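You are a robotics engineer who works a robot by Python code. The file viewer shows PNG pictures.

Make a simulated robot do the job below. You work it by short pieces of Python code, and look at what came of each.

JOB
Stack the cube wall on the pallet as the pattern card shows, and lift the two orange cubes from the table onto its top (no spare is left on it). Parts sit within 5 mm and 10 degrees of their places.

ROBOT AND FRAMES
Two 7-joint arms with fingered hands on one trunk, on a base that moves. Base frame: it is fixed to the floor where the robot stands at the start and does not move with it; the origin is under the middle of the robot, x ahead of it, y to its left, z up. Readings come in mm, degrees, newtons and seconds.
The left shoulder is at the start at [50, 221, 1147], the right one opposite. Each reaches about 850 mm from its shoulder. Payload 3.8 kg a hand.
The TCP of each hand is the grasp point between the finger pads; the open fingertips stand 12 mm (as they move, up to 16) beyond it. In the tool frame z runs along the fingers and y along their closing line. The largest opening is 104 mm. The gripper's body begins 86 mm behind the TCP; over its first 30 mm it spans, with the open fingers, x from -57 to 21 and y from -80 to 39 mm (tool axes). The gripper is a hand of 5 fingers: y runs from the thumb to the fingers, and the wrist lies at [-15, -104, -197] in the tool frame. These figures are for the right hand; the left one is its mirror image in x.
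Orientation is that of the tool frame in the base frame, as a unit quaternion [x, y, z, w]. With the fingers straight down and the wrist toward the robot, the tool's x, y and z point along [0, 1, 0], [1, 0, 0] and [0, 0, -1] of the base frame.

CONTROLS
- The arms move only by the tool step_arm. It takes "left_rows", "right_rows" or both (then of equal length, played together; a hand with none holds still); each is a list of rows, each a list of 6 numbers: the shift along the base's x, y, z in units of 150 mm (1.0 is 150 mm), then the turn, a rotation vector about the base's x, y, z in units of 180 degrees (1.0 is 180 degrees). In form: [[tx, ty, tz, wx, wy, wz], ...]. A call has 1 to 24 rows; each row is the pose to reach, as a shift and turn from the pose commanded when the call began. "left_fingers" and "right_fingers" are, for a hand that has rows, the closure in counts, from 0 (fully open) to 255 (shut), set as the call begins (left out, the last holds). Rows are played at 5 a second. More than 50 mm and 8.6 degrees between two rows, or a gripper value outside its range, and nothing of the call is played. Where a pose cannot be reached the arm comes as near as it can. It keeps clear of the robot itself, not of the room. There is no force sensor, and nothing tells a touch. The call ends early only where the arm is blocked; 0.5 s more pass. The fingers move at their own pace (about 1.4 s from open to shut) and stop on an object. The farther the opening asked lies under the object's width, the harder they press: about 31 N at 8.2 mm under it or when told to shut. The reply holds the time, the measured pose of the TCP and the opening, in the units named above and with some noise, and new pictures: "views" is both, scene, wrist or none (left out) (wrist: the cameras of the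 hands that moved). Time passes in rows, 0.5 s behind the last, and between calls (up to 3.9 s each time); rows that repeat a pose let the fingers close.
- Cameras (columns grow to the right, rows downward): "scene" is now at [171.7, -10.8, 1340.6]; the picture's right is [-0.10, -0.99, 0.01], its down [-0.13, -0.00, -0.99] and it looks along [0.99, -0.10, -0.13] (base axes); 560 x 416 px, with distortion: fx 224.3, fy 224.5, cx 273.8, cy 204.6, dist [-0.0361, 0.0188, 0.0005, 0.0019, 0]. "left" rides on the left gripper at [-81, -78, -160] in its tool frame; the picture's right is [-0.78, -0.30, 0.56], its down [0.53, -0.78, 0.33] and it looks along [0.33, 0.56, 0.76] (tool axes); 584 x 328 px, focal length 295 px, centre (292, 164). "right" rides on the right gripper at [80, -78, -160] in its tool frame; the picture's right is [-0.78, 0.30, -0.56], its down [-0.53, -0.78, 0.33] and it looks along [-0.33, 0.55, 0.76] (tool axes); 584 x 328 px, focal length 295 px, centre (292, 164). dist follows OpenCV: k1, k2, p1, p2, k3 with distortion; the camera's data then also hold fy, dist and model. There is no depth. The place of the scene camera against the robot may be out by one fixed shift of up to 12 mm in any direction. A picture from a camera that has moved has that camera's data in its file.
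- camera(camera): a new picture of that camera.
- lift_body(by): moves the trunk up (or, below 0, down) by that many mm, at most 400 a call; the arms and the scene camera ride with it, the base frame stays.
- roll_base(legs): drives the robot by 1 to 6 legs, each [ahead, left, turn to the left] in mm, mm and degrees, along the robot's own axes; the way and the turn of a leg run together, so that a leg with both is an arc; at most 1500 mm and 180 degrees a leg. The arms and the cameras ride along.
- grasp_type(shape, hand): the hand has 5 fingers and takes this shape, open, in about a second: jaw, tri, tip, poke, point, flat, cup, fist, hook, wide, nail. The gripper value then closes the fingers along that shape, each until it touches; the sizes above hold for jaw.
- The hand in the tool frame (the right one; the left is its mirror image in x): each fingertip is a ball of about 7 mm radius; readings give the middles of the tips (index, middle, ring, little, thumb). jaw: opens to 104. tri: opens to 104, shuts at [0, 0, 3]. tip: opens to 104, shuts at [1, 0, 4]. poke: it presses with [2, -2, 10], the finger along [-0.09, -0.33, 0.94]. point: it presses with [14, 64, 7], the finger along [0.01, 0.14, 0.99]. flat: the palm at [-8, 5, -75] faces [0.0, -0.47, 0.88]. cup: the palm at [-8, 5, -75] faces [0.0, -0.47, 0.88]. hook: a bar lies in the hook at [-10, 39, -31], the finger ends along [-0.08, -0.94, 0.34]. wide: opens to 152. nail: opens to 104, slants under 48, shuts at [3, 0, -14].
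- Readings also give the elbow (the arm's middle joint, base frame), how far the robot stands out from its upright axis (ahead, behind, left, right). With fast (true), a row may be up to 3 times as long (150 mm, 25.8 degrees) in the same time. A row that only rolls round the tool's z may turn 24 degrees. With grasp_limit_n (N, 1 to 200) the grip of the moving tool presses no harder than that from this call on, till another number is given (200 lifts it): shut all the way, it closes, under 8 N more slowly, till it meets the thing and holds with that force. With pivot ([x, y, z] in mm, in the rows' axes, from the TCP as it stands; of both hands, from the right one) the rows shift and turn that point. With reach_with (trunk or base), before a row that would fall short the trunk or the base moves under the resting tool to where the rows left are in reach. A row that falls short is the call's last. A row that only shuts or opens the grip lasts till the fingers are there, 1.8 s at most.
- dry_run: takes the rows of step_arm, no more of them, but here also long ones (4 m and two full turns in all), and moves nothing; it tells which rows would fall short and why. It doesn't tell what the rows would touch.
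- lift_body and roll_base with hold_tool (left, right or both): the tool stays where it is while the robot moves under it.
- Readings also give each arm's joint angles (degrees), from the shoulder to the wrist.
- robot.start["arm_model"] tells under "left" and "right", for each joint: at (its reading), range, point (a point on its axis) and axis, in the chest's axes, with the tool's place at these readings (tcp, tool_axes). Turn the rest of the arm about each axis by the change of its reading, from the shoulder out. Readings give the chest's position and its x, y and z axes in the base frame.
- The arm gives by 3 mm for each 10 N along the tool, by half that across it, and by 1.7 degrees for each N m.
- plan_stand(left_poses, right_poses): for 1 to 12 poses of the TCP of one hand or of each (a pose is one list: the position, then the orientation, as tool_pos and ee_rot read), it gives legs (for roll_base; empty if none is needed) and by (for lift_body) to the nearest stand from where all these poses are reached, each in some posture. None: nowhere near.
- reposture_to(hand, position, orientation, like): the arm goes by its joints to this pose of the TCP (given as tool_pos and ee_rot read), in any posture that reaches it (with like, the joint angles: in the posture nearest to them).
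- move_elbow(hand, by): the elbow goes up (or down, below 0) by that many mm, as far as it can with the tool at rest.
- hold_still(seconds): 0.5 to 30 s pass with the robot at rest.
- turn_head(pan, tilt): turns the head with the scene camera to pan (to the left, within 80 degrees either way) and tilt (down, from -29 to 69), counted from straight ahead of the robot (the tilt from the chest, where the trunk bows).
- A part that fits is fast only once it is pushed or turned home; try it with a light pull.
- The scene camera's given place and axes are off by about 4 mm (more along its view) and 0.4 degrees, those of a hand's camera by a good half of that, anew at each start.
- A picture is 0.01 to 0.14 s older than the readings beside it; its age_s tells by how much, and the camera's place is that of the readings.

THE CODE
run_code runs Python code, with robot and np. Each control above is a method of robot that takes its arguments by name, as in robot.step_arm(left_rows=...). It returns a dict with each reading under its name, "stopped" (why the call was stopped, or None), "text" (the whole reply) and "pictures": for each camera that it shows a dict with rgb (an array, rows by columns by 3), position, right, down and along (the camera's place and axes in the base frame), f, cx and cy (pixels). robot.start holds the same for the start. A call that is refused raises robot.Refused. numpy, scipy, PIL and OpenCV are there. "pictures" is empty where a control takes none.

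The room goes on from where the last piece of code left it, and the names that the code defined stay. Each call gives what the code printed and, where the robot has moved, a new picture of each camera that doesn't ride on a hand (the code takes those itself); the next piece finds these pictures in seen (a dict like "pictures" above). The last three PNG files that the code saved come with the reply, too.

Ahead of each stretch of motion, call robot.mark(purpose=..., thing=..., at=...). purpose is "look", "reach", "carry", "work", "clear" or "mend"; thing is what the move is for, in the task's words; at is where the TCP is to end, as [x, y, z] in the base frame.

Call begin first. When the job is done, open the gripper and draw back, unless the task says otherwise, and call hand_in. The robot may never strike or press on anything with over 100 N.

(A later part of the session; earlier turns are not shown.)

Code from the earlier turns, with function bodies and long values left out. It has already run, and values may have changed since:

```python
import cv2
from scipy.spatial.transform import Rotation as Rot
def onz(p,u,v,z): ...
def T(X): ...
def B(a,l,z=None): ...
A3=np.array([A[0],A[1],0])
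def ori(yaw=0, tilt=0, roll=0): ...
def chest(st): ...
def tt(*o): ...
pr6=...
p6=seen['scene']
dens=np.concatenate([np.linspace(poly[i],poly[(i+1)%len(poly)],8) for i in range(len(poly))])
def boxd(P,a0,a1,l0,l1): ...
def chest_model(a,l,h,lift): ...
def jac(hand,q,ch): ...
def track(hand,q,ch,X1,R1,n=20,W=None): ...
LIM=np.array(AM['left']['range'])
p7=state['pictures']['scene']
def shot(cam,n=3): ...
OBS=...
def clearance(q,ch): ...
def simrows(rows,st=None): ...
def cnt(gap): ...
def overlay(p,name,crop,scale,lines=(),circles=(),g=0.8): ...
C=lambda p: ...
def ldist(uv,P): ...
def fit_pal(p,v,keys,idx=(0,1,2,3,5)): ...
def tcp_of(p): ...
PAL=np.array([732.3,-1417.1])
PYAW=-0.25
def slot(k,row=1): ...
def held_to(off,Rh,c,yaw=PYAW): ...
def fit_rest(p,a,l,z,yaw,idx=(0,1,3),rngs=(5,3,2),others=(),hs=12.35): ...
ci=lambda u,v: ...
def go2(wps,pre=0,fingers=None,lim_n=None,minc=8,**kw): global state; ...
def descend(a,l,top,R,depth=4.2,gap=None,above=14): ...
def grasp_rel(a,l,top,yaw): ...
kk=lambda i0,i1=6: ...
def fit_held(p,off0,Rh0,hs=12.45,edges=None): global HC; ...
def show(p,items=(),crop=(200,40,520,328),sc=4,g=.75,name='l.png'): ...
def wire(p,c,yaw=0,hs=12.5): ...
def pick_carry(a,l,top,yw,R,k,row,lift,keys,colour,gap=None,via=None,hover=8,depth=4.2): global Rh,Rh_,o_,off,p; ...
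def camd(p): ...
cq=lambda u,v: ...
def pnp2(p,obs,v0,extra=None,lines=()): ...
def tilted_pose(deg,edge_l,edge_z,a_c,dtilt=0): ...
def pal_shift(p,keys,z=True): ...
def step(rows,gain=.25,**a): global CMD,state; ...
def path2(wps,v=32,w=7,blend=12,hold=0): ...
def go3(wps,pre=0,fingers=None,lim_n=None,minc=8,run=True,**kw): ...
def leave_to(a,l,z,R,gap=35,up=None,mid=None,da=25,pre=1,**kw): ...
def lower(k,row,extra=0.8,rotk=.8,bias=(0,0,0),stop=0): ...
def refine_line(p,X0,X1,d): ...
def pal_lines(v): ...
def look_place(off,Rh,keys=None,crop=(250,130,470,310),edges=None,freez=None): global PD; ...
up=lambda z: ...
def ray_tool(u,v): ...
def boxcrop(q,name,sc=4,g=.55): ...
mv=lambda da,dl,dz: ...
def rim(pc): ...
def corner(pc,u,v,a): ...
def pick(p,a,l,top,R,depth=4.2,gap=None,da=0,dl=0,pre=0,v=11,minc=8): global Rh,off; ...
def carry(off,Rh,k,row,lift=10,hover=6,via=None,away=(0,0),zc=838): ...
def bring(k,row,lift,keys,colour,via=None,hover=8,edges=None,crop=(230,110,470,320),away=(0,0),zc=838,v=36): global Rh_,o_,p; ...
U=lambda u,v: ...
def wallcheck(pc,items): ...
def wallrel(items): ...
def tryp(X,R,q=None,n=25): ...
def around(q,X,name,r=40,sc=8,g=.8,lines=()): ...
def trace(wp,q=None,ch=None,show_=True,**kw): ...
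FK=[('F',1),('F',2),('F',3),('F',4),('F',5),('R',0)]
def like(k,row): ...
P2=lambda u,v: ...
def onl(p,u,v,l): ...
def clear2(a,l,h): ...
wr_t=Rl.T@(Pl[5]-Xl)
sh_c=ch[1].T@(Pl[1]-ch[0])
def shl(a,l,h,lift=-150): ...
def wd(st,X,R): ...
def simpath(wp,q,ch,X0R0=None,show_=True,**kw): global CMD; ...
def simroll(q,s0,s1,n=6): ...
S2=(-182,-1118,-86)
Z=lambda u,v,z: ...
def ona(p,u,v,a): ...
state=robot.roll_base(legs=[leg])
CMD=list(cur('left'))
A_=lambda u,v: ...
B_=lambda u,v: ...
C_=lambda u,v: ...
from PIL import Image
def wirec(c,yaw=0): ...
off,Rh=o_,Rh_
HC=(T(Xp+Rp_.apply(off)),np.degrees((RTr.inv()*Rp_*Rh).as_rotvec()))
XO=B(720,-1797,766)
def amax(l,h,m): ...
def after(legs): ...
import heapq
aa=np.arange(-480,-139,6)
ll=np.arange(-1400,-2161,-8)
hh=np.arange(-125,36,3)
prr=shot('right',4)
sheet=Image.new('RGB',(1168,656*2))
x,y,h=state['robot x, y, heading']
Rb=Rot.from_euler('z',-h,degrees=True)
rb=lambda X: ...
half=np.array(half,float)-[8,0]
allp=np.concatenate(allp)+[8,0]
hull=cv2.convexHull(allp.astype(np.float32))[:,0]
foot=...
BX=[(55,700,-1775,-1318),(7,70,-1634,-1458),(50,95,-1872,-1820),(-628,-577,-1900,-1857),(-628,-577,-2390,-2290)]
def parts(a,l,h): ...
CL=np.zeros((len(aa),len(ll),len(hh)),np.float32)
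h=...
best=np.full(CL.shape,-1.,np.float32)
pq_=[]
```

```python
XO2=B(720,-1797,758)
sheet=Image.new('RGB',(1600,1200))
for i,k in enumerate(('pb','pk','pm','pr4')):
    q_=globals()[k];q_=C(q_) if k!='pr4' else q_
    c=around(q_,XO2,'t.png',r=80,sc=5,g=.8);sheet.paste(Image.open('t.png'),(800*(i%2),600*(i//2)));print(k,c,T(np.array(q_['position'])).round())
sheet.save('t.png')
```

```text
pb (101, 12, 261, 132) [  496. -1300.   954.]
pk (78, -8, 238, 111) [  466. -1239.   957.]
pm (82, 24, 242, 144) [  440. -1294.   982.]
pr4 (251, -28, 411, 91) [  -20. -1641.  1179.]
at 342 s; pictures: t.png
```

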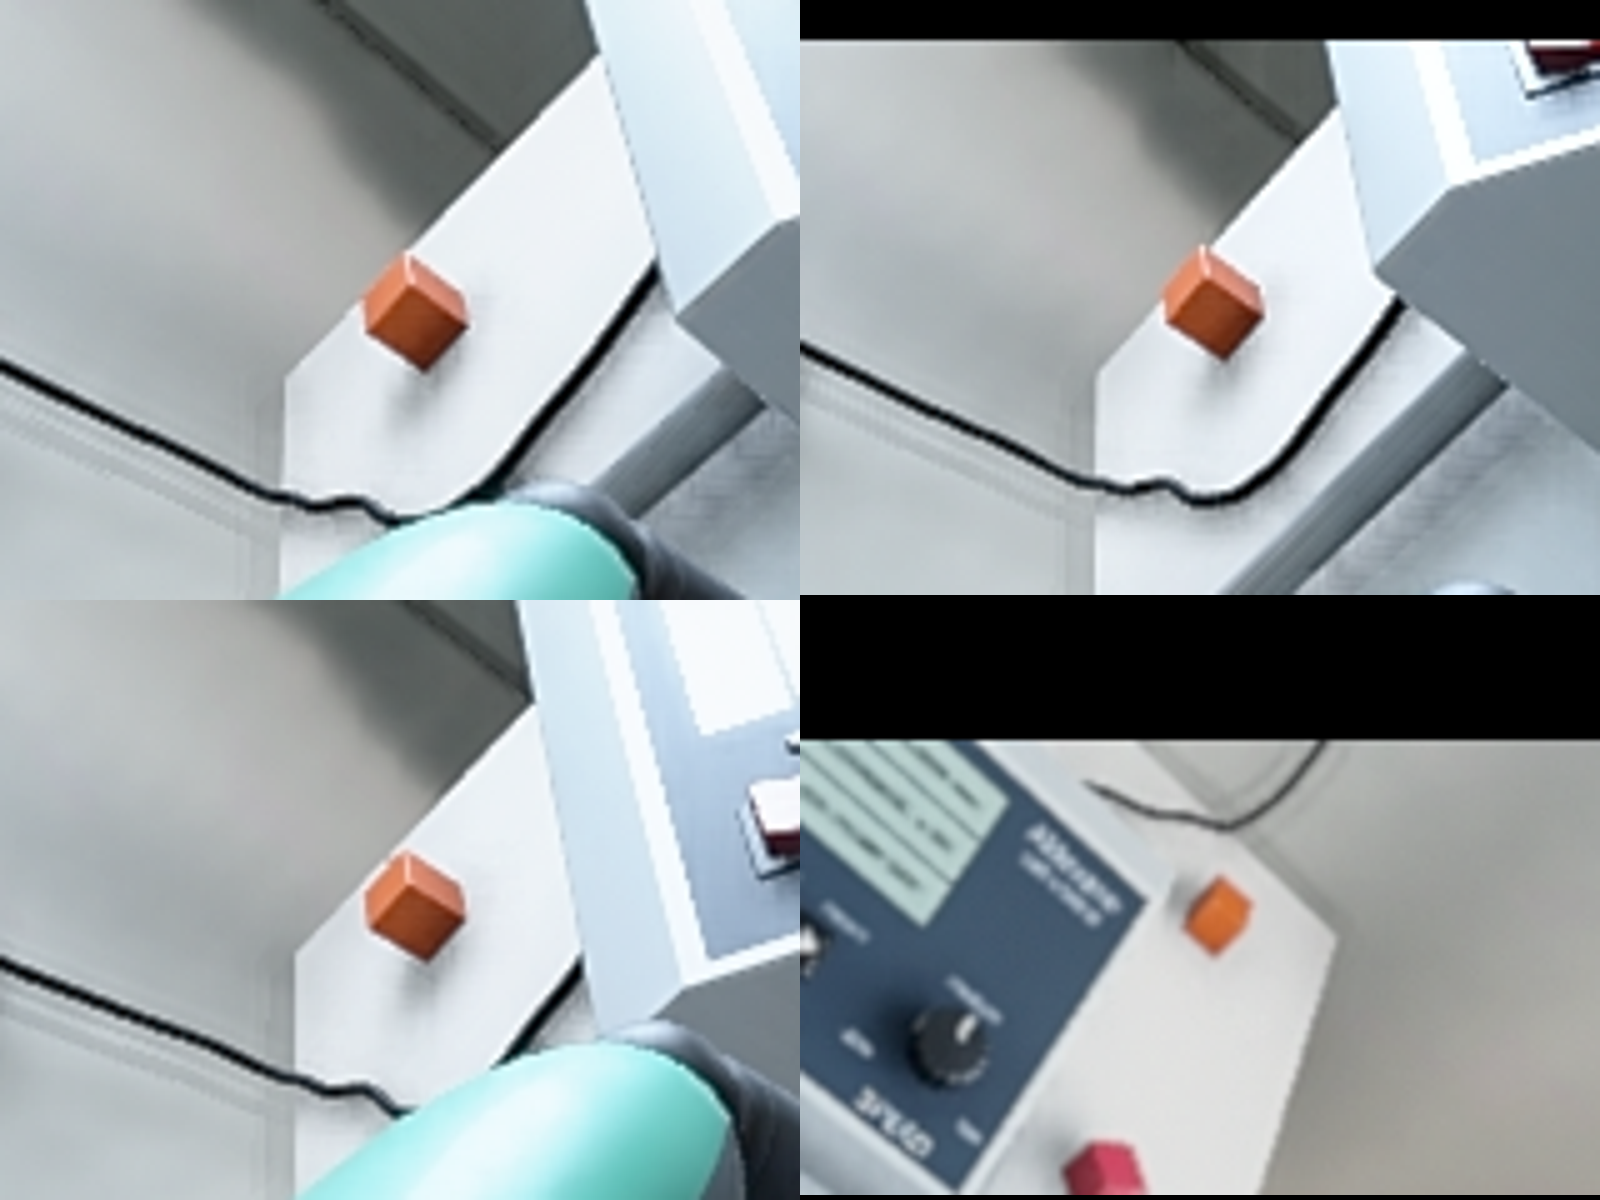

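```python
W0=T(XO+ori(10,9,0).apply(wr_t));print(W0)
for m in (25,30):
    idx=np.argwhere(best>=m)
    for lift in (-150,-185):
        sh0=np.array([T(shl(0,0,h,lift)) for h in hh]);S_=sh0[idx[:,2]]+np.c_[aa[idx[:,0]],ll[idx[:,1]],np.zeros(len(idx))];d=np.linalg.norm(S_-W0,axis=1)
        out=[]
        for l in (-1640,-1680,-1720,-1760,-1800,-1840,-1880,-1904,-1928,-1952,-1976,-2000):
            s=np.where(ll[idx[:,1]]==l)[0]
            if len(s): i=s[d[s].argmin()];out.append((l,int(aa[idx[i,0]]),int(hh[idx[i,2]]),round(d[i])))
        print(m,lift,out)
for l in range(-1440,-2001,-40):
    j=list(ll).index(l);print(l,[(int(h),int(aa[CL[:,j,k].argmax()]),int(CL[:,j,k].max())) for k,h in enumerate(hh) if h in(-98,-89,-80,-71,-62,-53,-44)])
qr=np.array(state['right_joint angles']);Xr,Rr2,Pr,Axr=jac('right',qr,chest(state));print([rb(x).round() for x in Pr],rb(Xr),Rb.as_matrix()@Rr2)
```

```text
[  585.4 -1805.4   944.5]
25 -150 [(-1640, -276, -92, 646), (-1680, -264, -92, 633), (-1720, -306, -65, 645), (-1760, -306, -65, 641), (-1800, -306, -56, 642), (-1840, -282, -77, 634), (-1880, -276, -74, 629), (-1904, -234, -86, 625), (-1928, -234, -80, 615), (-1952, -222, -77, 604), (-1976, -216, -71, 593), (-2000, -198, -68, 579)]
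25 -185 [(-1640, -276, -92, 646), (-1680, -264, -92, 634), (-1720, -306, -65, 637), (-1760, -306, -62, 634), (-1800, -306, -56, 633), (-1840, -300, -47, 633), (-1880, -282, -71, 628), (-1904, -276, -71, 628), (-1928, -234, -80, 618), (-1952, -222, -77, 606), (-1976, -216, -71, 593), (-2000, -198, -68, 579)]
30 -150 [(-1640, -282, -92, 652), (-1680, -258, -98, 642), (-1720, -312, -62, 652), (-1760, -312, -62, 648), (-1800, -312, -62, 646), (-1840, -288, -77, 639), (-1880, -276, -77, 635), (-1904, -240, -86, 630), (-1928, -240, -80, 621), (-1952, -228, -77, 610), (-1976, -216, -74, 600), (-2000, -198, -71, 585)]
30 -185 [(-1640, -282, -92, 652), (-1680, -258, -98, 645), (-1720, -312, -62, 643), (-1760, -312, -62, 640), (-1800, -312, -62, 639), (-1840, -306, -47, 639), (-1880, -288, -71, 634), (-1904, -282, -71, 634), (-1928, -240, -80, 623), (-1952, -228, -77, 612), (-1976, -216, -74, 602), (-2000, -198, -71, 587)]
-1440 [(-98, -462, 189), (-89, -480, 175), (-80, -480, 150), (-71, -462, 135), (-62, -480, 121), (-53, -432, 108), (-44, -420, 117)]
-1480 [(-98, -432, 154), (-89, -480, 135), (-80, -426, 112), (-71, -426, 101), (-62, -408, 82), (-53, -408, 81), (-44, -408, 95)]
-1520 [(-98, -396, 119), (-89, -384, 96), (-80, -396, 82), (-71, -390, 66), (-62, -384, 56), (-53, -390, 58), (-44, -396, 76)]
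-1560 [(-98, -360, 85), (-89, -354, 69), (-80, -360, 54), (-71, -360, 34), (-62, -360, 34), (-53, -372, 46), (-44, -378, 58)]
-1600 [(-98, -324, 62), (-89, -330, 46), (-80, -324, 28), (-71, -336, 19), (-62, -354, 25), (-53, -360, 34), (-44, -366, 46)]
-1640 [(-98, -288, 48), (-89, -288, 28), (-80, -306, 15), (-71, -318, 18), (-62, -342, 17), (-53, -348, 22), (-44, -360, 40)]
-1680 [(-98, -258, 33), (-89, -270, 23), (-80, -288, 23), (-71, -306, 22), (-62, -324, 19), (-53, -348, 21), (-44, -354, 34)]
-1720 [(-98, -252, 21), (-89, -264, 17), (-80, -288, 18), (-71, -294, 20), (-62, -312, 31), (-53, -336, 28), (-44, -348, 30)]
-1760 [(-98, -246, 16), (-89, -264, 20), (-80, -282, 15), (-71, -300, 18), (-62, -312, 32), (-53, -318, 40), (-44, -336, 31)]
-1800 [(-98, -246, 20), (-89, -264, 22), (-80, -282, 18), (-71, -300, 21), (-62, -312, 30), (-53, -318, 36), (-44, -312, 40)]
-1840 [(-98, -240, 29), (-89, -264, 25), (-80, -282, 29), (-71, -306, 27), (-62, -312, 29), (-53, -318, 32), (-44, -306, 34)]
-1880 [(-98, -240, 41), (-89, -258, 40), (-80, -282, 39), (-71, -300, 40), (-62, -318, 30), (-53, -312, 29), (-44, -306, 26)]
-1920 [(-98, -234, 53), (-89, -258, 61), (-80, -282, 56), (-71, -294, 51), (-62, -306, 44), (-53, -312, 28), (-44, -300, 21)]
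-1960 [(-98, -240, 74), (-89, -258, 80), (-80, -276, 76), (-71, -288, 62), (-62, -294, 54), (-53, -300, 35), (-44, -294, 17)]
-2000 [(-98, -246, 95), (-89, -258, 100), (-80, -264, 94), (-71, -276, 83), (-62, -282, 65), (-53, -282, 48), (-44, -282, 29)]
[array([ 117., -150.,  966.]), array([ 117., -219.,  966.]), array([ 103., -302.,  991.]), array([  74., -504., 1021.]), array([  93., -473.,  918.]), array([ 136., -354.,  734.]), array([ 152., -354.,  682.])] [ 168.4 -338.2  513.4] [[-0.   0.9 -0.3]
 [ 1.   0.   0. ]
 [ 0.  -0.3 -0.9]]
at 342 s; pictures: none, as the robot has not moved
```

```python
OBS['cubes']=(718,746,-1462,-1372,746,853)
X0=T(CMD[0])
for ytr in ((-33,7,0),(-33,7,10),(-33,7,-10),(57,7,0),(57,7,15)):
    R=ori(*ytr);print(ytr,round(wd(S2,B(363,-1413,766),R)))
    wp=[(B(X0[0],X0[1],X0[2]+18),CMD[1],16),(B(722,-1388,897),CMD[1]),(B(560,-1400,880),ori(ytr[0]*.5,7,(21+ytr[2])/2)),(B(390,-1413,850),R),(B(363,-1413,800),R,24),(B(363,-1413,766),R)]
    o=trace(wp,show_=False,blend=25,v=38);print('   ',robot.dry_run(left_rows=path2(wp,blend=25,v=38)[-24:])['text'][:200].split('\n')[0])
print(LIM.T)
# true reach limit
for da in (20,28,34,40,46):
    X=CMD[0]+A3*da;print(da,round(wd(S2,X,CMD[1])),robot.dry_run(left_rows=[mv(da,0,0)])['text'][:90].split('\n')[0])
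```

```text
(-33, 7, 0) 243
16 (28, 'cubes', 'hand') (array([ 87., 142., -82., 145.,  48., -53.,  81.]), array([  232., -1022.,  1060.]), (45, 'table', 'hand'))
    left hand would fall short: row 15 (row 15: joint 4 at its end (1 is at the shoulder); short by 9.0 mm and 0.0 degrees; the last pose is in reach with the trunk moved by 50.0 mm; with reach_with the r
(-33, 7, 10) 242
16 (28, 'cubes', 'hand') (array([ 77., 137., -73., 145.,  47., -63.,  85.]), array([  253., -1059.,  1084.]), (43, 'table', 'hand'))
    left hand would fall short: row 15, 16 (row 15: joint 4 at its end (1 is at the shoulder); short by 26.0 mm and 0.0 degrees; the last pose is in reach with the trunk moved by 50.0 mm; with reach_with 
(-33, 7, -10) 251
16 (28, 'cubes', 'hand') (array([ 96., 148., -89., 143.,  52., -44.,  74.]), array([ 210., -993., 1030.]), (37, 'table', 'hand'))
    every row is in reach
(57, 7, 0) 373
16 (28, 'cubes', 'hand') (array([  42.,  110.,  -34.,  117.,   87., -112.,  160.]), array([  320., -1203.,  1054.]), (45, 'table', 'hand'))
    every row is in reach
(57, 7, 15) 422
16 (28, 'cubes', 'hand') (array([  29.,  107.,  -22.,  105.,   95., -117.,  148.]), array([  323., -1227.,  1045.]), (41, 'table', 'hand'))
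    every row is in reach
[[ -66.  -23. -147.    2. -164. -115. -172.]
 [ 170.  147.  147.  144.  164.  115.  172.]]
20 622 left hand would fall short: row 1 (row 1: the arm is stretched; short by 5.0 mm and 0.0 de
28 630 left hand would fall short: row 1 (row 1: the arm is stretched; short by 13.0 mm and 0.0 d
34 635 left hand would fall short: row 1 (row 1: the arm is stretched; short by 18.0 mm and 0.0 d
40 641 left hand would fall short: row 1 (row 1: the arm is stretched; short by 25.0 mm and 0.0 d
46 646 left hand would fall short: row 1 (row 1: the arm is stretched; short by 30.0 mm and 0.0 d
at 342 s; pictures: scene
```

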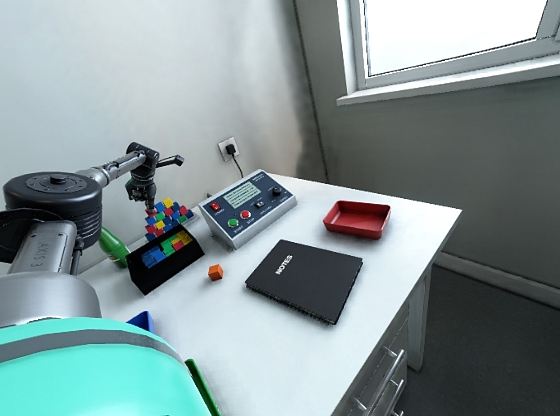

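```python
for ytr in ((-33,5,-5),(-33,5,-10),(-33,4,-8),(-36,5,-8),(-33,3,-5),(-33,6,-14)):
    R=ori(*ytr)
    wp=[(B(X0[0],X0[1],X0[2]+18),CMD[1],16),(B(722,-1388,897),CMD[1]),(B(560,-1400,880),ori(ytr[0]*.5,7,(21+ytr[2])/2)),(B(395,-1413,845),R),(B(365,-1413,800),R,24),(B(363,-1413,766),R)]
    Rt=ori(0,*ytr[1:]);print(ytr,round(wd(S2,B(363,-1413,785),R)),[round(wd(S2,B(*slot(k,5))+[0,0,z],Rt)) for k in (3,4) for z in(11,35)])
    o=trace(wp,show_=False,blend=25,v=38);print('   ',robot.dry_run(left_rows=path2(wp,blend=25,v=38)[-24:])['text'][:200].split('\n')[0])
```

```text
(-33, 5, -5) 252 [591, 595, 599, 603]
15 (29, 'cubes', 'hand') (array([ 91., 144., -84., 143.,  54., -49.,  76.]), array([  224., -1009.,  1048.]), (40, 'table', 'hand'))
    every row is in reach
(-33, 5, -10) 256 [586, 590, 594, 598]
15 (29, 'cubes', 'hand') (array([ 95., 147., -87., 142.,  56., -44.,  73.]), array([ 213., -997., 1035.]), (36, 'table', 'hand'))
    every row is in reach
(-33, 4, -8) 257 [591, 596, 599, 603]
15 (29, 'cubes', 'hand') (array([ 93., 145., -85., 142.,  57., -46.,  73.]), array([  219., -1003.,  1042.]), (37, 'table', 'hand'))
    every row is in reach
(-36, 5, -8) 258 [588, 592, 596, 600]
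15 (29, 'cubes', 'hand') (array([ 94., 146., -87., 142.,  58., -44.,  69.]), array([ 215., -998., 1037.]), (38, 'table', 'hand'))
    every row is in reach
(-33, 3, -5) 258 [598, 602, 606, 610]
15 (29, 'cubes', 'hand') (array([ 90., 144., -83., 142.,  58., -49.,  74.]), array([  226., -1013.,  1051.]), (39, 'table', 'hand'))
    every row is in reach
(-33, 6, -14) 257 [580, 584, 587, 591]
15 (29, 'cubes', 'hand') (array([ 98., 149., -91., 142.,  57., -41.,  70.]), array([ 203., -986., 1022.]), (33, 'table', 'hand'))
    every row is in reach
at 342 s; pictures: scene
```

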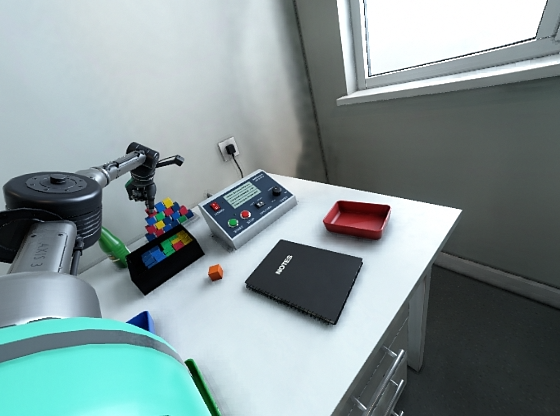

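```python
Ro=ori(-34,4,-6);X0=T(CMD[0])
wp=[(B(X0[0],X0[1],X0[2]+20),CMD[1],15),(B(722,-1388,897),CMD[1]),(B(560,-1400,885),ori(-17,6,8)),(B(395,-1413,845),Ro),(B(366,-1413,799),Ro,24)]
robot.mark(purpose='reach',thing='near orange cube',at=B(366,-1413,799).tolist())
go3(wp,pre=1,fingers=cnt(37),blend=25,v=36)
p=shot('left',3);pc=C(p)
v,e,n,ln=fit_rest(pc,363,-1413,757.5,-33,rngs=(9,5,3,2));print(v,e,n)
print(fit_rest(pc,*v,idx=(0,1,2,3))[:3],T(tcp_of(p)[0]))
overlay(pc,'l.png',(200,100,460,328),4.5,[ln])
```

```text
rows 16 clear [(20, 'cubes', 'hand'), (46, 'wall', 'hand'), (53, 'box', 'hand')] lim 0 
stopped None | t 346.3 | TCP [  363.2 -1413.9   799.8] gap 38.1 | q [101. 145. -81. 141.  65. -56.  63.] elbow [ 222. -998. 1014.] | base [ -188.6 -1119.2] -86.9 trunk [-72.0, 384.0]
   off cmd [-2.8 -0.9  0.8] tips [-0.3, 25.9, 4.7] [0.0, -26.2, 2.8]
[  358.8 -1417.4   757.5   -33.4] 0.13 [9, 4, 6, 9, 9, 9]
(array([  359.7, -1417.5,   755.7,   -33.5]), 0.05, [9, 4, 6, 9, 9, 9]) [  365.5 -1414.7   800.1]
at 346 s; pictures: scene, l.png
```

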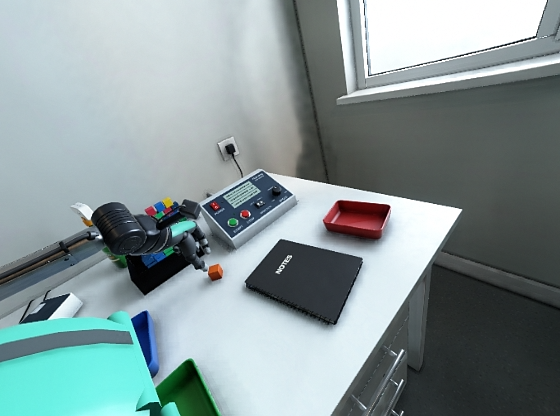

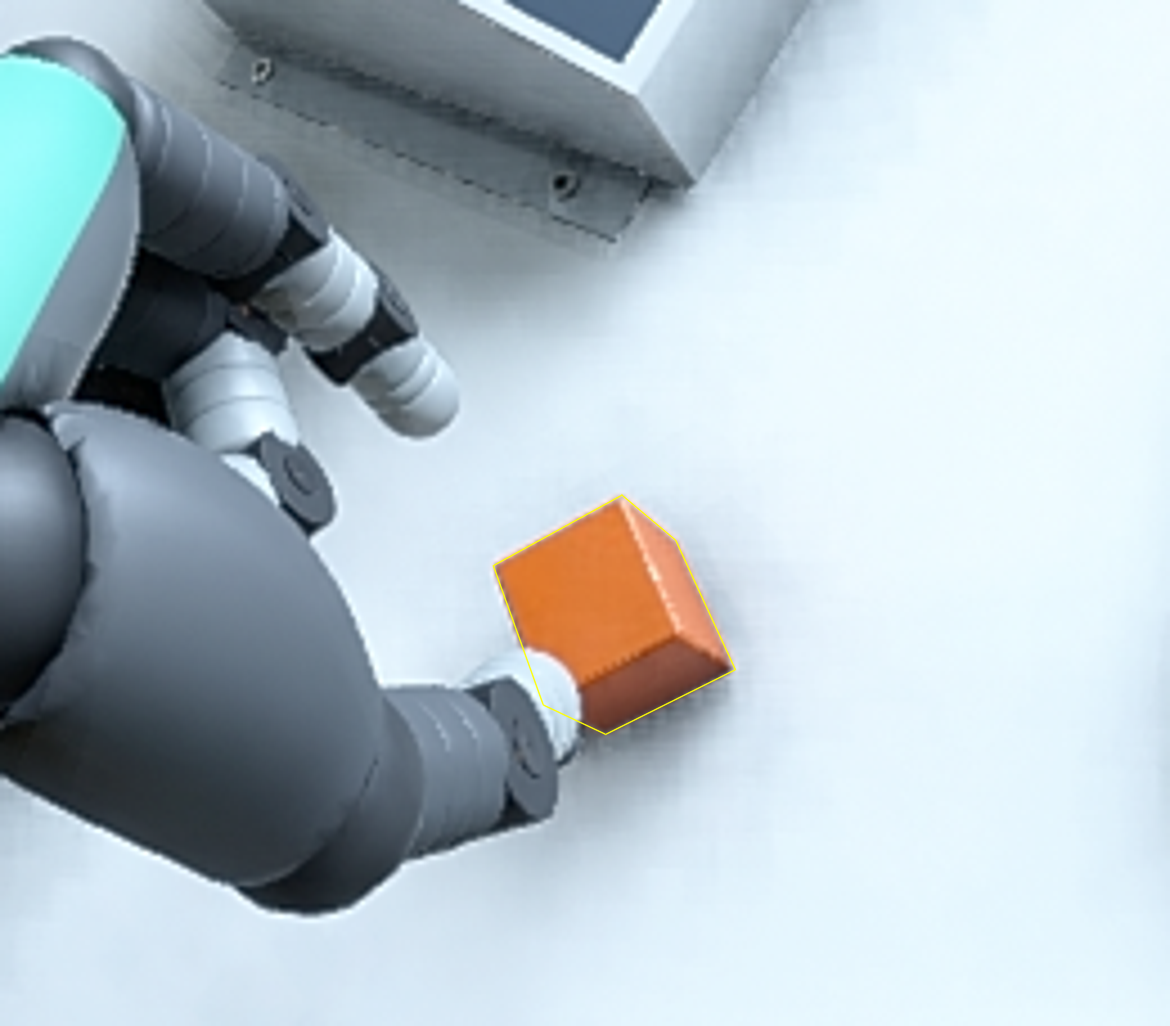

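```python
robot.mark(purpose='reach',thing='near orange cube',at=B(359,-1417,766).tolist())
pick(p,358.9,-1417.4,770.3,ori(-33.5,4,-6),depth=4.6)
p=shot('left',3);pc=C(p)
v,e,n,ln=fit_rest(pc,358.8,-1417.4,757.5,-33.4);print(v,e,n,T(tcp_of(p)[0]),'tool',tcp_of(p)[1].inv().apply(B(*v[:3])-tcp_of(p)[0]),off)
overlay(pc,'l.png',(230,130,430,300),5,[ln])
```

```text
rows 5 clear [(37, 'table', 'hand'), (50, 'box', 'hand'), (51, 'pan0', 'hand')] lim 1 
stopped None | t 347.7 | TCP [  360.2 -1415.8   766. ] gap 38.1 | q [100. 144. -88. 142.  56. -53.  69.] elbow [  228. -1002.  1009.] | base [ -188.6 -1119.2] -86.9 trunk [-72.0, 384.0]
   off cmd [1.4 0.3 0.6] tips [-0.3, 25.9, 4.7] [0.0, -26.2, 2.8]
[  358.1 -1416.    757.5   -31.1] 0.3 [7, 9, 9, 9, 9, 9] [  359.5 -1415.2   765.1] tool [-0.6 -1.3  7.7] [ 0.3 -0.3  8.1]
at 348 s; pictures: scene, l.png
```

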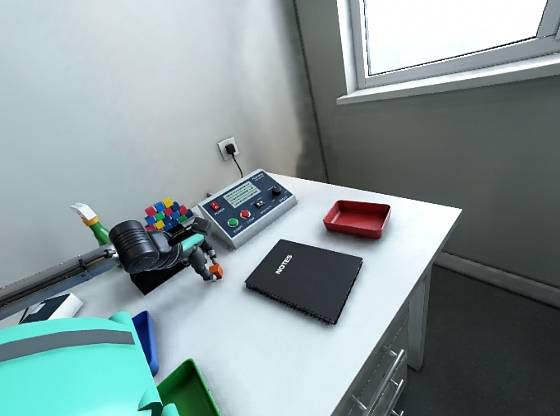

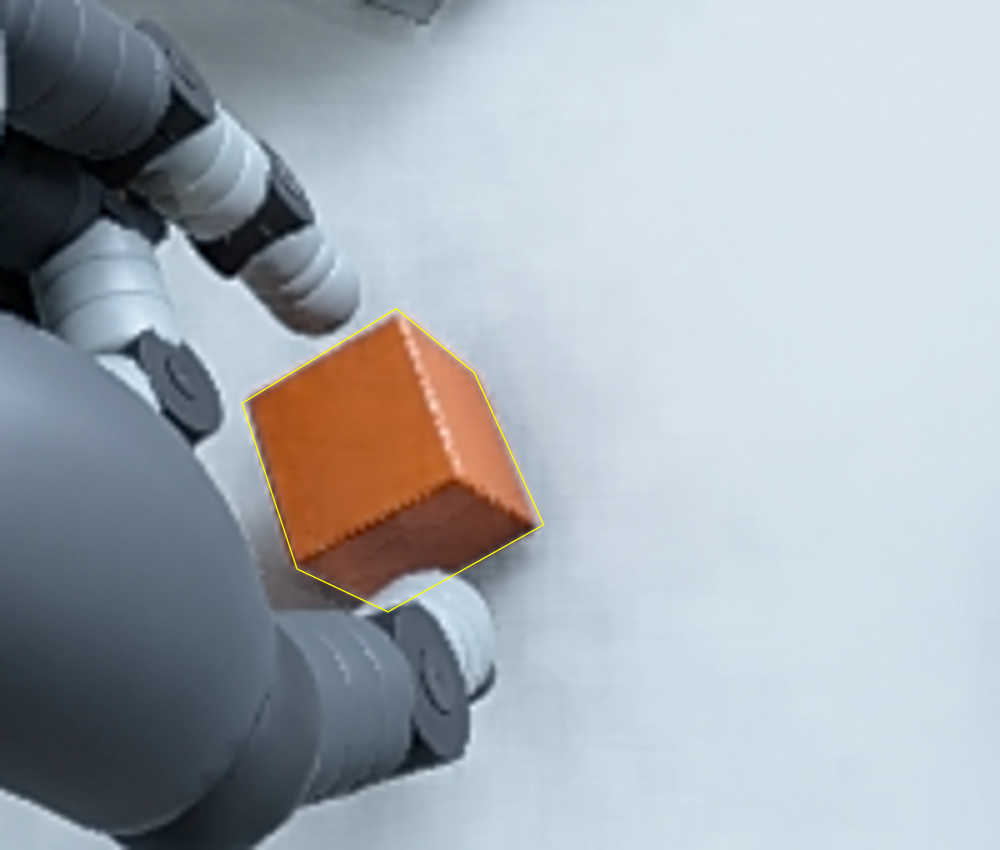

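```python
off=np.array([-0.2,-0.3,8.0]);X0=T(CMD[0]);Rg=CMD[1]
Xt,Rt=held_to(off,Rh,slot(4,5));at,lt,zt=T(Xt);print(T(Xt),wd(S2,Xt,Rt),wd(S2,Xt+[0,0,30],Rt))
wp=[(B(X0[0]+2,X0[1],X0[2]+20),Rg,16),(B(400,-1418,850),Rg),(B(670,lt,906),Rt),(B(at,lt,zt+32),Rt,24),(B(at,lt,zt+14),Rt,13)]
robot.mark(purpose='carry',thing='orange cube to the top of the wall',at=B(*slot(4,5)).tolist())
go3(wp,pre=2,fingers=255,lim_n=9,blend=22,v=36)
p,o_,Rh_=look_place(off,Rh,FK,crop=(230,110,470,328));print('to go',slot(4,5)+PD-HC[0])
wallrel([(4.5,4),(5,3)])
```

```text
[  732.  -1431.1   871. ] 599.9605414263364 605.2291771530168
rows 19 clear [(36, 'table', 'hand'), (41, 'wall', 'hand'), (48, 'box', 'hand')] lim 2 
stopped None | t 352.9 | TCP [  731.9 -1430.2   884.6] gap 21.3 | q [ 86.  86. -25.  37.  40. -72.  33.] elbow [  332. -1255.   973.] | base [ -188.6 -1119.2] -86.9 trunk [-72.0, 384.0]
   off cmd [-0.1  0.8 -0.4] tips [-0.6, 16.4, 4.5] [-1.4, -19.1, 2.6]
held off [ 0.8 -0.5 11.4] centre [  733.2 -1430.8   874.7] rot [-0.7 -0.2 -0.8] res 0.05 [9, 9, 9, 9, 9]
cam TCP - reply [ 1.  -0.1  1.5] - cmd [1.  0.5 1.2]
pallet shift [-0.6  0.6  0.9] 0.16
to go [ -1.6  -0.6 -10.7]
(4.5, 4) [2.5 0.8] -1.7 0.02 [[0, 0, 6, 0]]
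(5, 3) [ 3.1 -1.9] -2.4 0.0 [[0, 0, 0, 0]]
at 353 s; pictures: scene, l.png
```

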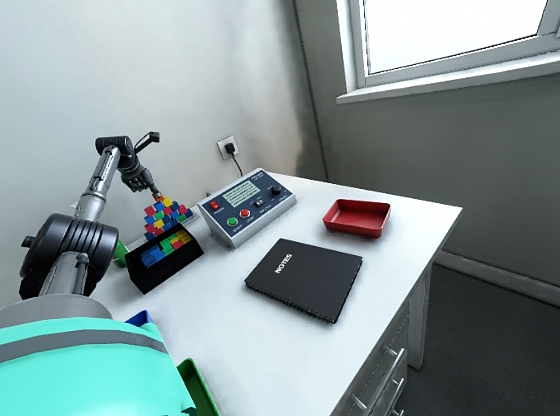

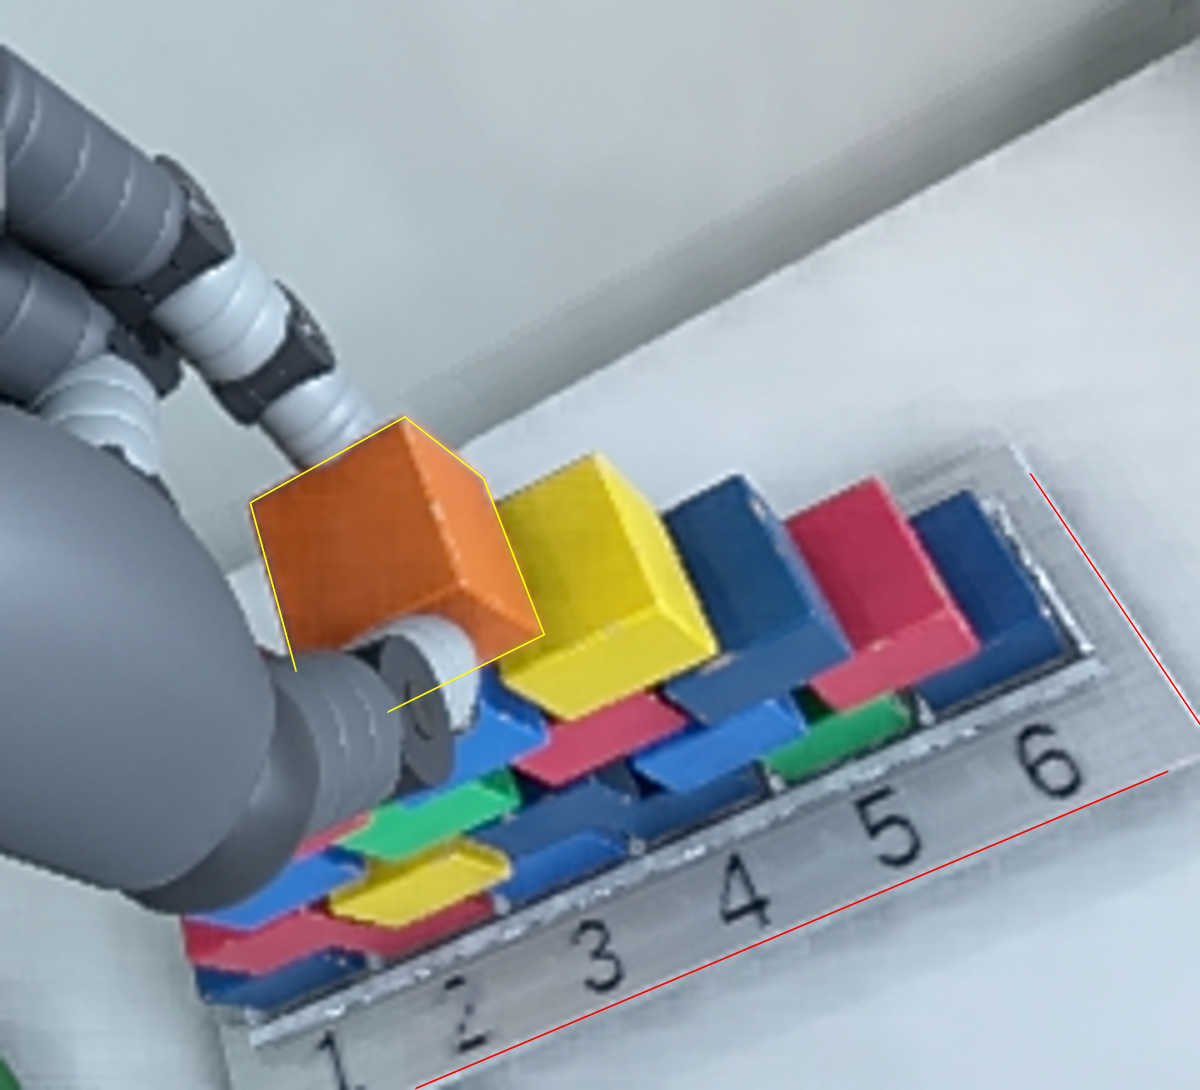

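```python
off,Rh=o_,Rh_
lower(4,5,extra=-1.4,bias=(0,-.6,0),rotk=.6)
p,o_,Rh_=look_place(off,Rh,FK,crop=(230,110,470,328));print('to go',slot(4,5)+PD-HC[0])
```

```text
correction [ -1.6  -1.2 -10.7] [0.4 0.1 0.3]
stopped None | t 353.8 | TCP [  729.5 -1431.5   878.4] gap 21.3 | q [ 81.  87. -26.  39.  44. -71.  35.] elbow [  334. -1247.   974.] | base [ -188.6 -1119.2] -86.9 trunk [-72.0, 384.0]
   off cmd [-0.8  0.6  2.7] tips [-0.6, 16.4, 4.5] [-0.4, -18.1, 3.2]
held off [ 0.4 -0.5 10.7] centre [  730.9 -1431.7   867.5] rot [-0.3 -0.6 -0.2] res 0.04 [9, 9, 9, 9, 9]
cam TCP - reply [ 1.1  0.5 -0.2] - cmd [0.3 1.1 2.3]
pallet shift [-0.7  1.1  0.7] 0.15
to go [ 0.6  0.7 -3.7]
at 354 s; pictures: scene, l.png
```

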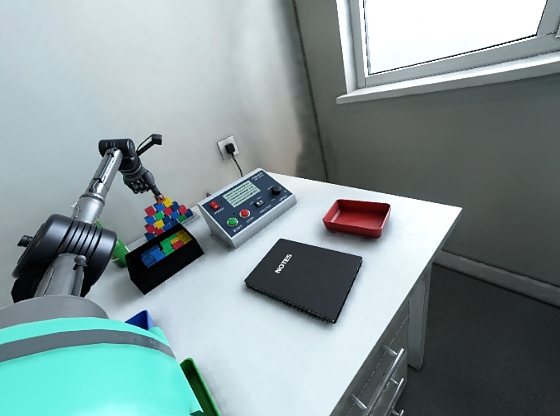

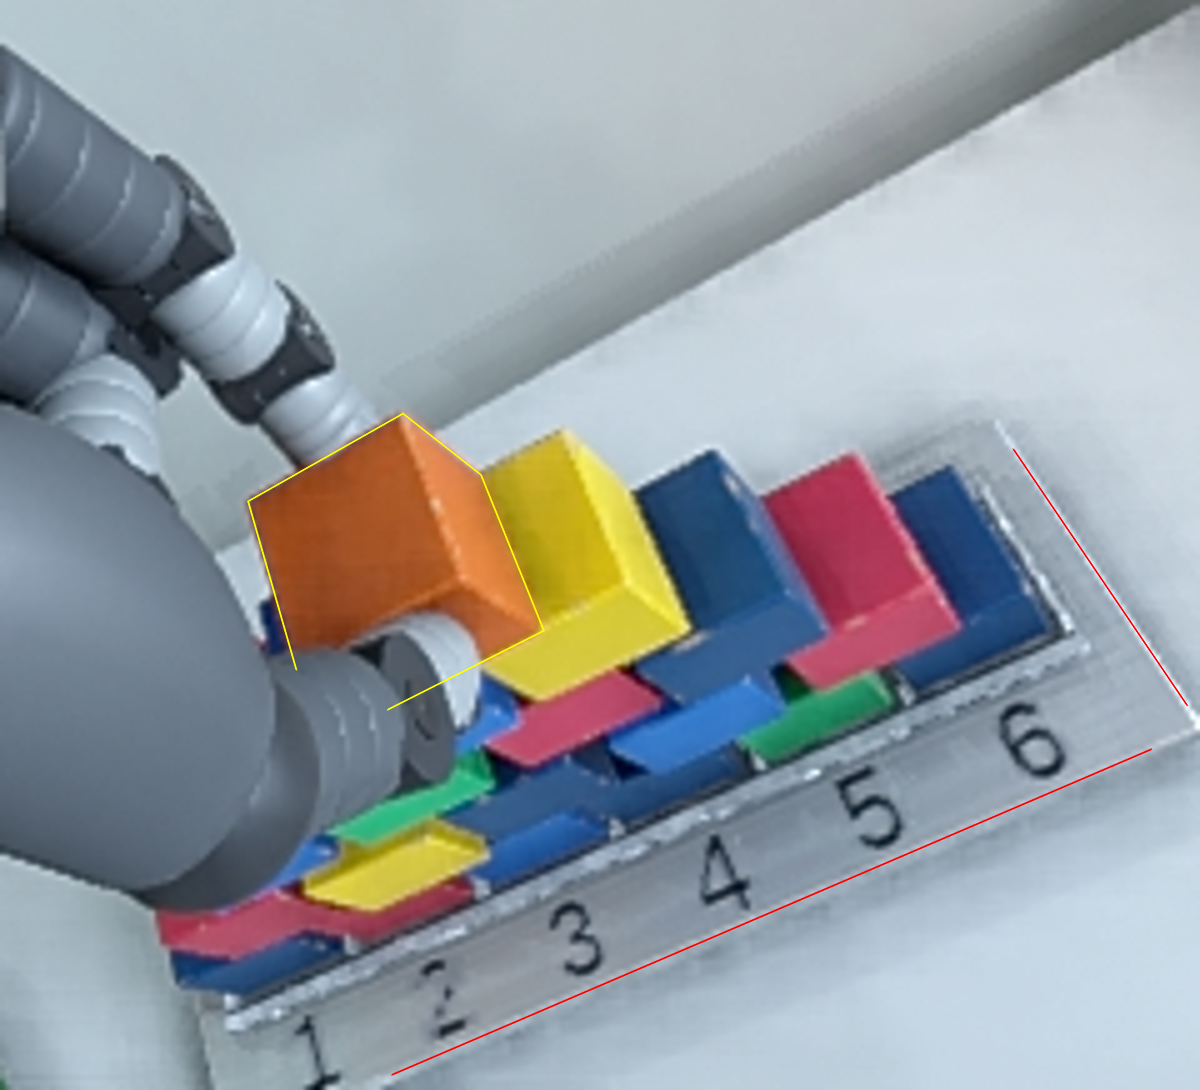

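```python
print(wd(S2,*CMD), np.linalg.norm(CMD[0]+CMD[1].apply(wr_t)-(chest(state)[0]+chest(state)[1]@sh_c)), T(chest(state)[0]+chest(state)[1]@sh_c),T(shl(*S2)))
res=[]
for a in range(-290,-245,2):
    for l in range(-1730,-1630,6):
        for h in range(-99,-80,1):
            w=wd((a,l,h),B(717,-1797.5,766),ori(10,13,-10))
            if w<613: res.append((min(parts(a,l,h).values()),round(w),a,l,h))
for wmax in (604,607,610,613):
    r=sorted([x for x in res if x[1]<=wmax],reverse=True)[:4];print(wmax,r,parts(*r[0][2:]) if r else '')
xb=Rb.inv().apply([-1,0,0])
rr=[(xb*160*f/150).tolist()+[0,0,0] for f in (.12,.33,.56,.78,.94,1)]
print(robot.dry_run(right_rows=rr)['text'])
o=track('right',qr,chest(state),Xr+xb*160,Rot.from_matrix(Rr2),n=8);print(o[-1][0].round(),rb(B(*o[-1][1])).round())
```

```text
600.2141134519247 606.2086529465829 [   40.5 -1224.    964.3] [   47. -1222.   967.]
604 [(19, 604, -268, -1670, -85), (19, 604, -270, -1676, -84), (19, 604, -274, -1688, -81), (18, 604, -266, -1670, -86)] {'cab': 20, 'handle': 19, 'leg': 20, 'bench': 31, 'bench2': 398}
607 [(22, 607, -274, -1676, -83), (22, 607, -276, -1682, -82), (21, 607, -276, -1676, -82), (21, 606, -272, -1676, -84)] {'cab': 22, 'handle': 23, 'leg': 23, 'bench': 30, 'bench2': 388}
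610 [(24, 610, -272, -1670, -86), (24, 610, -274, -1670, -85), (24, 610, -276, -1676, -84), (24, 610, -280, -1688, -81)] {'cab': 27, 'handle': 24, 'leg': 24, 'bench': 26, 'bench2': 397}
613 [(26, 612, -282, -1688, -81), (26, 611, -278, -1676, -83), (26, 611, -280, -1682, -82), (25, 613, -260, -1670, -93)] {'cab': 27, 'handle': 31, 'leg': 26, 'bench': 26, 'bench2': 371}
every row is in reach
right fingertips at the last pose, as now bent (base frame): [[547.0, -1033.0, 492.0], [534.0, -1044.0, 491.0], [520.0, -1055.0, 495.0], [511.0, -1067.0, 513.0], [478.0, -947.0, 532.0]]
[  55.  110. -148.  133.  -68.  -42.  130.] [  49. -499. 1021.]
at 354 s; pictures: scene
```

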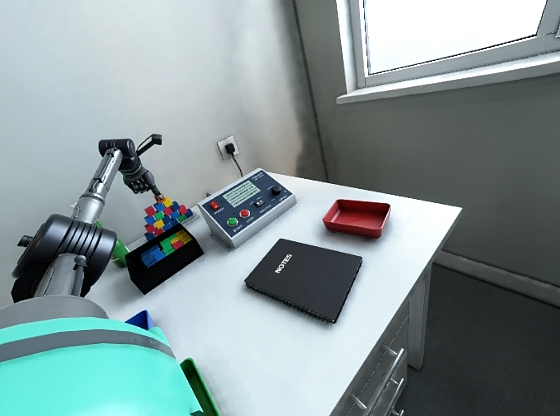

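```python
def legs_for(stands,start=None):
    x,y,h=state['robot x, y, heading'] if start is None else (*B(start[0],start[1],0)[:2],start[2]+32.3);out=[]
    for a,l,hd in stands:
        hd+=32.3;xy=B(a,l,0)[:2];dh=np.radians(hd-h);m=np.radians(h)+dh/2;d=xy-[x,y];k=np.sinc(dh/2/np.pi)
        v=np.array([[np.cos(m),np.sin(m)],[-np.sin(m),np.cos(m)]])@d/k;out.append([round(float(v[0]),1),round(float(v[1]),1),round(float(hd-h),1)]);x,y,h=*xy,hd
    return out
def route(legs,start=None,n=8,q=None):
    x0,y0,h0=state['robot x, y, heading'] if start is None else (*B(start[0],start[1],0)[:2],start[2]+32.3)
    for f_,s_,t_ in legs:
        row=[]
        for u in np.linspace(0,1,n+1):
            dh=np.radians(t_*u);m=np.radians(h0)+dh/2;k=np.sinc(dh/2/np.pi)*u
            x=x0+k*(f_*np.cos(m)-s_*np.sin(m));y=y0+k*(f_*np.sin(m)+s_*np.cos(m));st=(*T(np.array([x,y,0]))[:2],h0+t_*u-32.3);pr_=parts(*st);kk_=min(pr_,key=pr_.get)
            row.append(f'{kk_[:3]}{pr_[kk_]}'+('' if q is None else '/%d%s'%clearance(q,chest_model(*st,-150))[0][:2]))
        x0,y0,h0=x,y,h0+t_;print(np.round(st),row)
for S3 in ((-272,-1672,-85),(-264,-1670,-89),(-256,-1670,-93)):
    print(S3,parts(*S3),round(wd(S3,B(717,-1797.5,766),ori(10,13,-10))))
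X0=T(CMD[0]);wpL=[(B(X0[0],X0[1],X0[2]+20),CMD[1],14),(B(712,-1428,925),ori(0,7,-6))]
qT=trace(wpL,show_=False)[-1][1].astype(float)
S3=(-264,-1670,-89)
lg=legs_for([(-340,-1135,-91),(-345,-1545,-95),(-296,-1622,-95),S3]);print(lg);route(lg,q=qT)
ch3=chest_model(*S3,-150);X3,R3m,P3,_=jac('left',qT,ch3);print(T(X3),T(P3[3]))
R2o=ori(10,13,-10)
simpath([(B(672,-1900,880),ori(6,11,-9)),(B(708,-1799,805),R2o,26),(B(717,-1797.5,785),R2o,12),(B(717,-1797.5,766),R2o,12)],qT,ch3)
```

```text
(-272, -1672, -85) {'cab': 24, 'handle': 23, 'leg': 23, 'bench': 26, 'bench2': 394} 608
(-264, -1670, -89) {'cab': 26, 'handle': 24, 'leg': 17, 'bench': 33, 'bench2': 403} 608
(-256, -1670, -93) {'cab': 26, 'handle': 24, 'leg': 21, 'bench': 39, 'bench2': 412} 609
4 (45, 'wall', 'hand') (array([ 73.,  97., -28.,  51.,  54., -73.,  42.]), array([  332., -1208.,   998.]), (66, 'wall', 'hand'))
[[13.0, -151.7, -4.1], [409.8, 16.5, -4.0], [72.4, 55.5, 0.0], [46.9, 33.7, 6.0]]
[ -340. -1135.   -91.] ['cab3/67wall', 'cab8/88wall', 'cab14/97cubes', 'cab23/103cubes', 'cab39/102panT', 'cab55/98panT', 'cab70/96pan13', 'cab88/95pan13', 'cab106/92panT']
[ -345. -1545.   -95.] ['cab106/92panT', 'cab104/89panT', 'han78/89panT', 'han59/89panT', 'han61/89panT', 'han62/89panT', 'han64/108pan13', 'han66/133redbin', 'han69/132redbin']
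[ -296. -1622.   -95.] ['han69/132redbin', 'han63/132redbin', 'han57/132redbin', 'han51/132redbin', 'han48/132redbin', 'han47/132redbin', 'han45/132redbin', 'han44/132redbin', 'han42/132redbin']
[ -264. -1670.   -89.] ['han42/132redbin', 'han40/132redbin', 'han37/132redbin', 'han35/132redbin', 'han33/132redbin', 'han30/132redbin', 'han28/132redbin', 'leg24/132redbin', 'leg17/132redbin']
[  622.2 -2011.2   927.5] [  250.7 -1780.8  1001. ]
[  629. -1996.   921.] [ 74. 101. -36.  52.  60. -69.  44.] [  249. -1766.  1010.] (141, 'redbin', 'elbow')
[  653. -1942.   898.] [ 79. 109. -54.  54.  70. -59.  49.] [  242. -1732.  1022.] (127, 'wall', 'hand')
[  675. -1892.   874.] [ 83. 112. -67.  53.  74. -51.  50.] [  238. -1712.  1021.] (106, 'wall', 'hand')
[  689. -1852.   844.] [ 87. 114. -77.  51.  78. -44.  49.] [  236. -1702.  1014.] (92, 'panT', 'flange')
[  703. -1812.   815.] [ 91. 114. -86.  46.  82. -38.  46.] [  237. -1698.  1002.] (57, 'panT', 'flange')
[  714. -1798.   790.] [ 96. 110. -93.  39.  87. -35.  41.] [  242. -1710.   987.] (41, 'panT', 'flange')
[  717. -1798.   770.] [ 99. 108. -99.  36.  89. -32.  40.] [  244. -1717.   978.] (27, 'panT', 'flange')
[  717. -1798.   766.] [ 100.  108. -101.   36.   90.  -32.   40.] [  245. -1718.   976.] (24, 'panT', 'flange')
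at 354 s; pictures: none, as the robot has not moved
```

```python
wpL=[(B(X0[0],X0[1],X0[2]+20),CMD[1],12),(B(712,-1428,925),ori(0,7,-6),16)]
rows=[[0.]*6]+path2(wpL);n=len(rows);print(n,simrows(rows))
fr=np.cumsum(np.sin(np.pi*(np.arange(n)+.6)/(n+.4)));fr/=fr[-1]
rr=[(xb*150*f/150).tolist()+[0,0,0] for f in fr];print(np.diff(np.r_[0,fr])*150,robot.dry_run(left_rows=rows,right_rows=rr)['text'][:40])
robot.mark(purpose='clear',thing='orange cube on the wall',at=B(712,-1428,925).tolist())
step(rows,right_rows=rr,left_fingers=cnt(44))
print('right',rb(state['right_tool_pos']),rb(state['right_elbow']),state['right_joint angles'],state['stands out'])
p=shot('left',3);pW1=p
v,e,_=fit_pal(C(p),[PAL[0],PAL[1],753,PYAW,30,33.25],FK,idx=(0,1,2));PD=v[:3]-[*PAL,753];print(PD,e)
PD[2]+=2.5;wallrel([(4,5),(2.5,4),(4.5,4)])
overlay(C(p),'l.png',(230,130,470,328),5)
```

```text
7 ([(44, 'cubes', 'hand'), (45, 'wall', 'hand'), (101, 'conv', 'elbow')], array([ 76.,  96., -30.,  51.,  53., -74.,  42.]), 35)
[ 8.  19.9 28.3 31.7 29.5 22.  10.6] every row is in reach
left fingertips at
stopped None | t 355.7 | TCP [  712.6 -1428.6   924.1] gap 43.5 | q [ 79.  95. -30.  50.  50. -75.  41.] elbow [  337. -1216.   992.] | base [ -188.6 -1119.2] -86.9 trunk [-72.0, 384.0]
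   off cmd [ 0.6 -0.6 -0.9] tips [-1.3, 28.1, 3.6] [-0.5, -29.6, 2.3]
right [  18.7 -338.5  513.8] [  88.7 -506.2 1009.3] [35.0, 104.0, -129.0, 134.1, -65.2, -47.7, 133.4] [373.0, 366.0, 927.0, 581.0]
[-2.6  1.1 -0.7] 0.19
(4, 5) [ 2.3 -1.5] -1.4 0.08 [[0, 0, 9, 9]]
(2.5, 4) [0.6 2.2] 0.8 0.03 [[0, 6, 7, 0]]
(4.5, 4) [ 1.6 -2.8] -5.1 0.06 [[0, 0, 5, 0]]
at 356 s; pictures: scene, l.png
```

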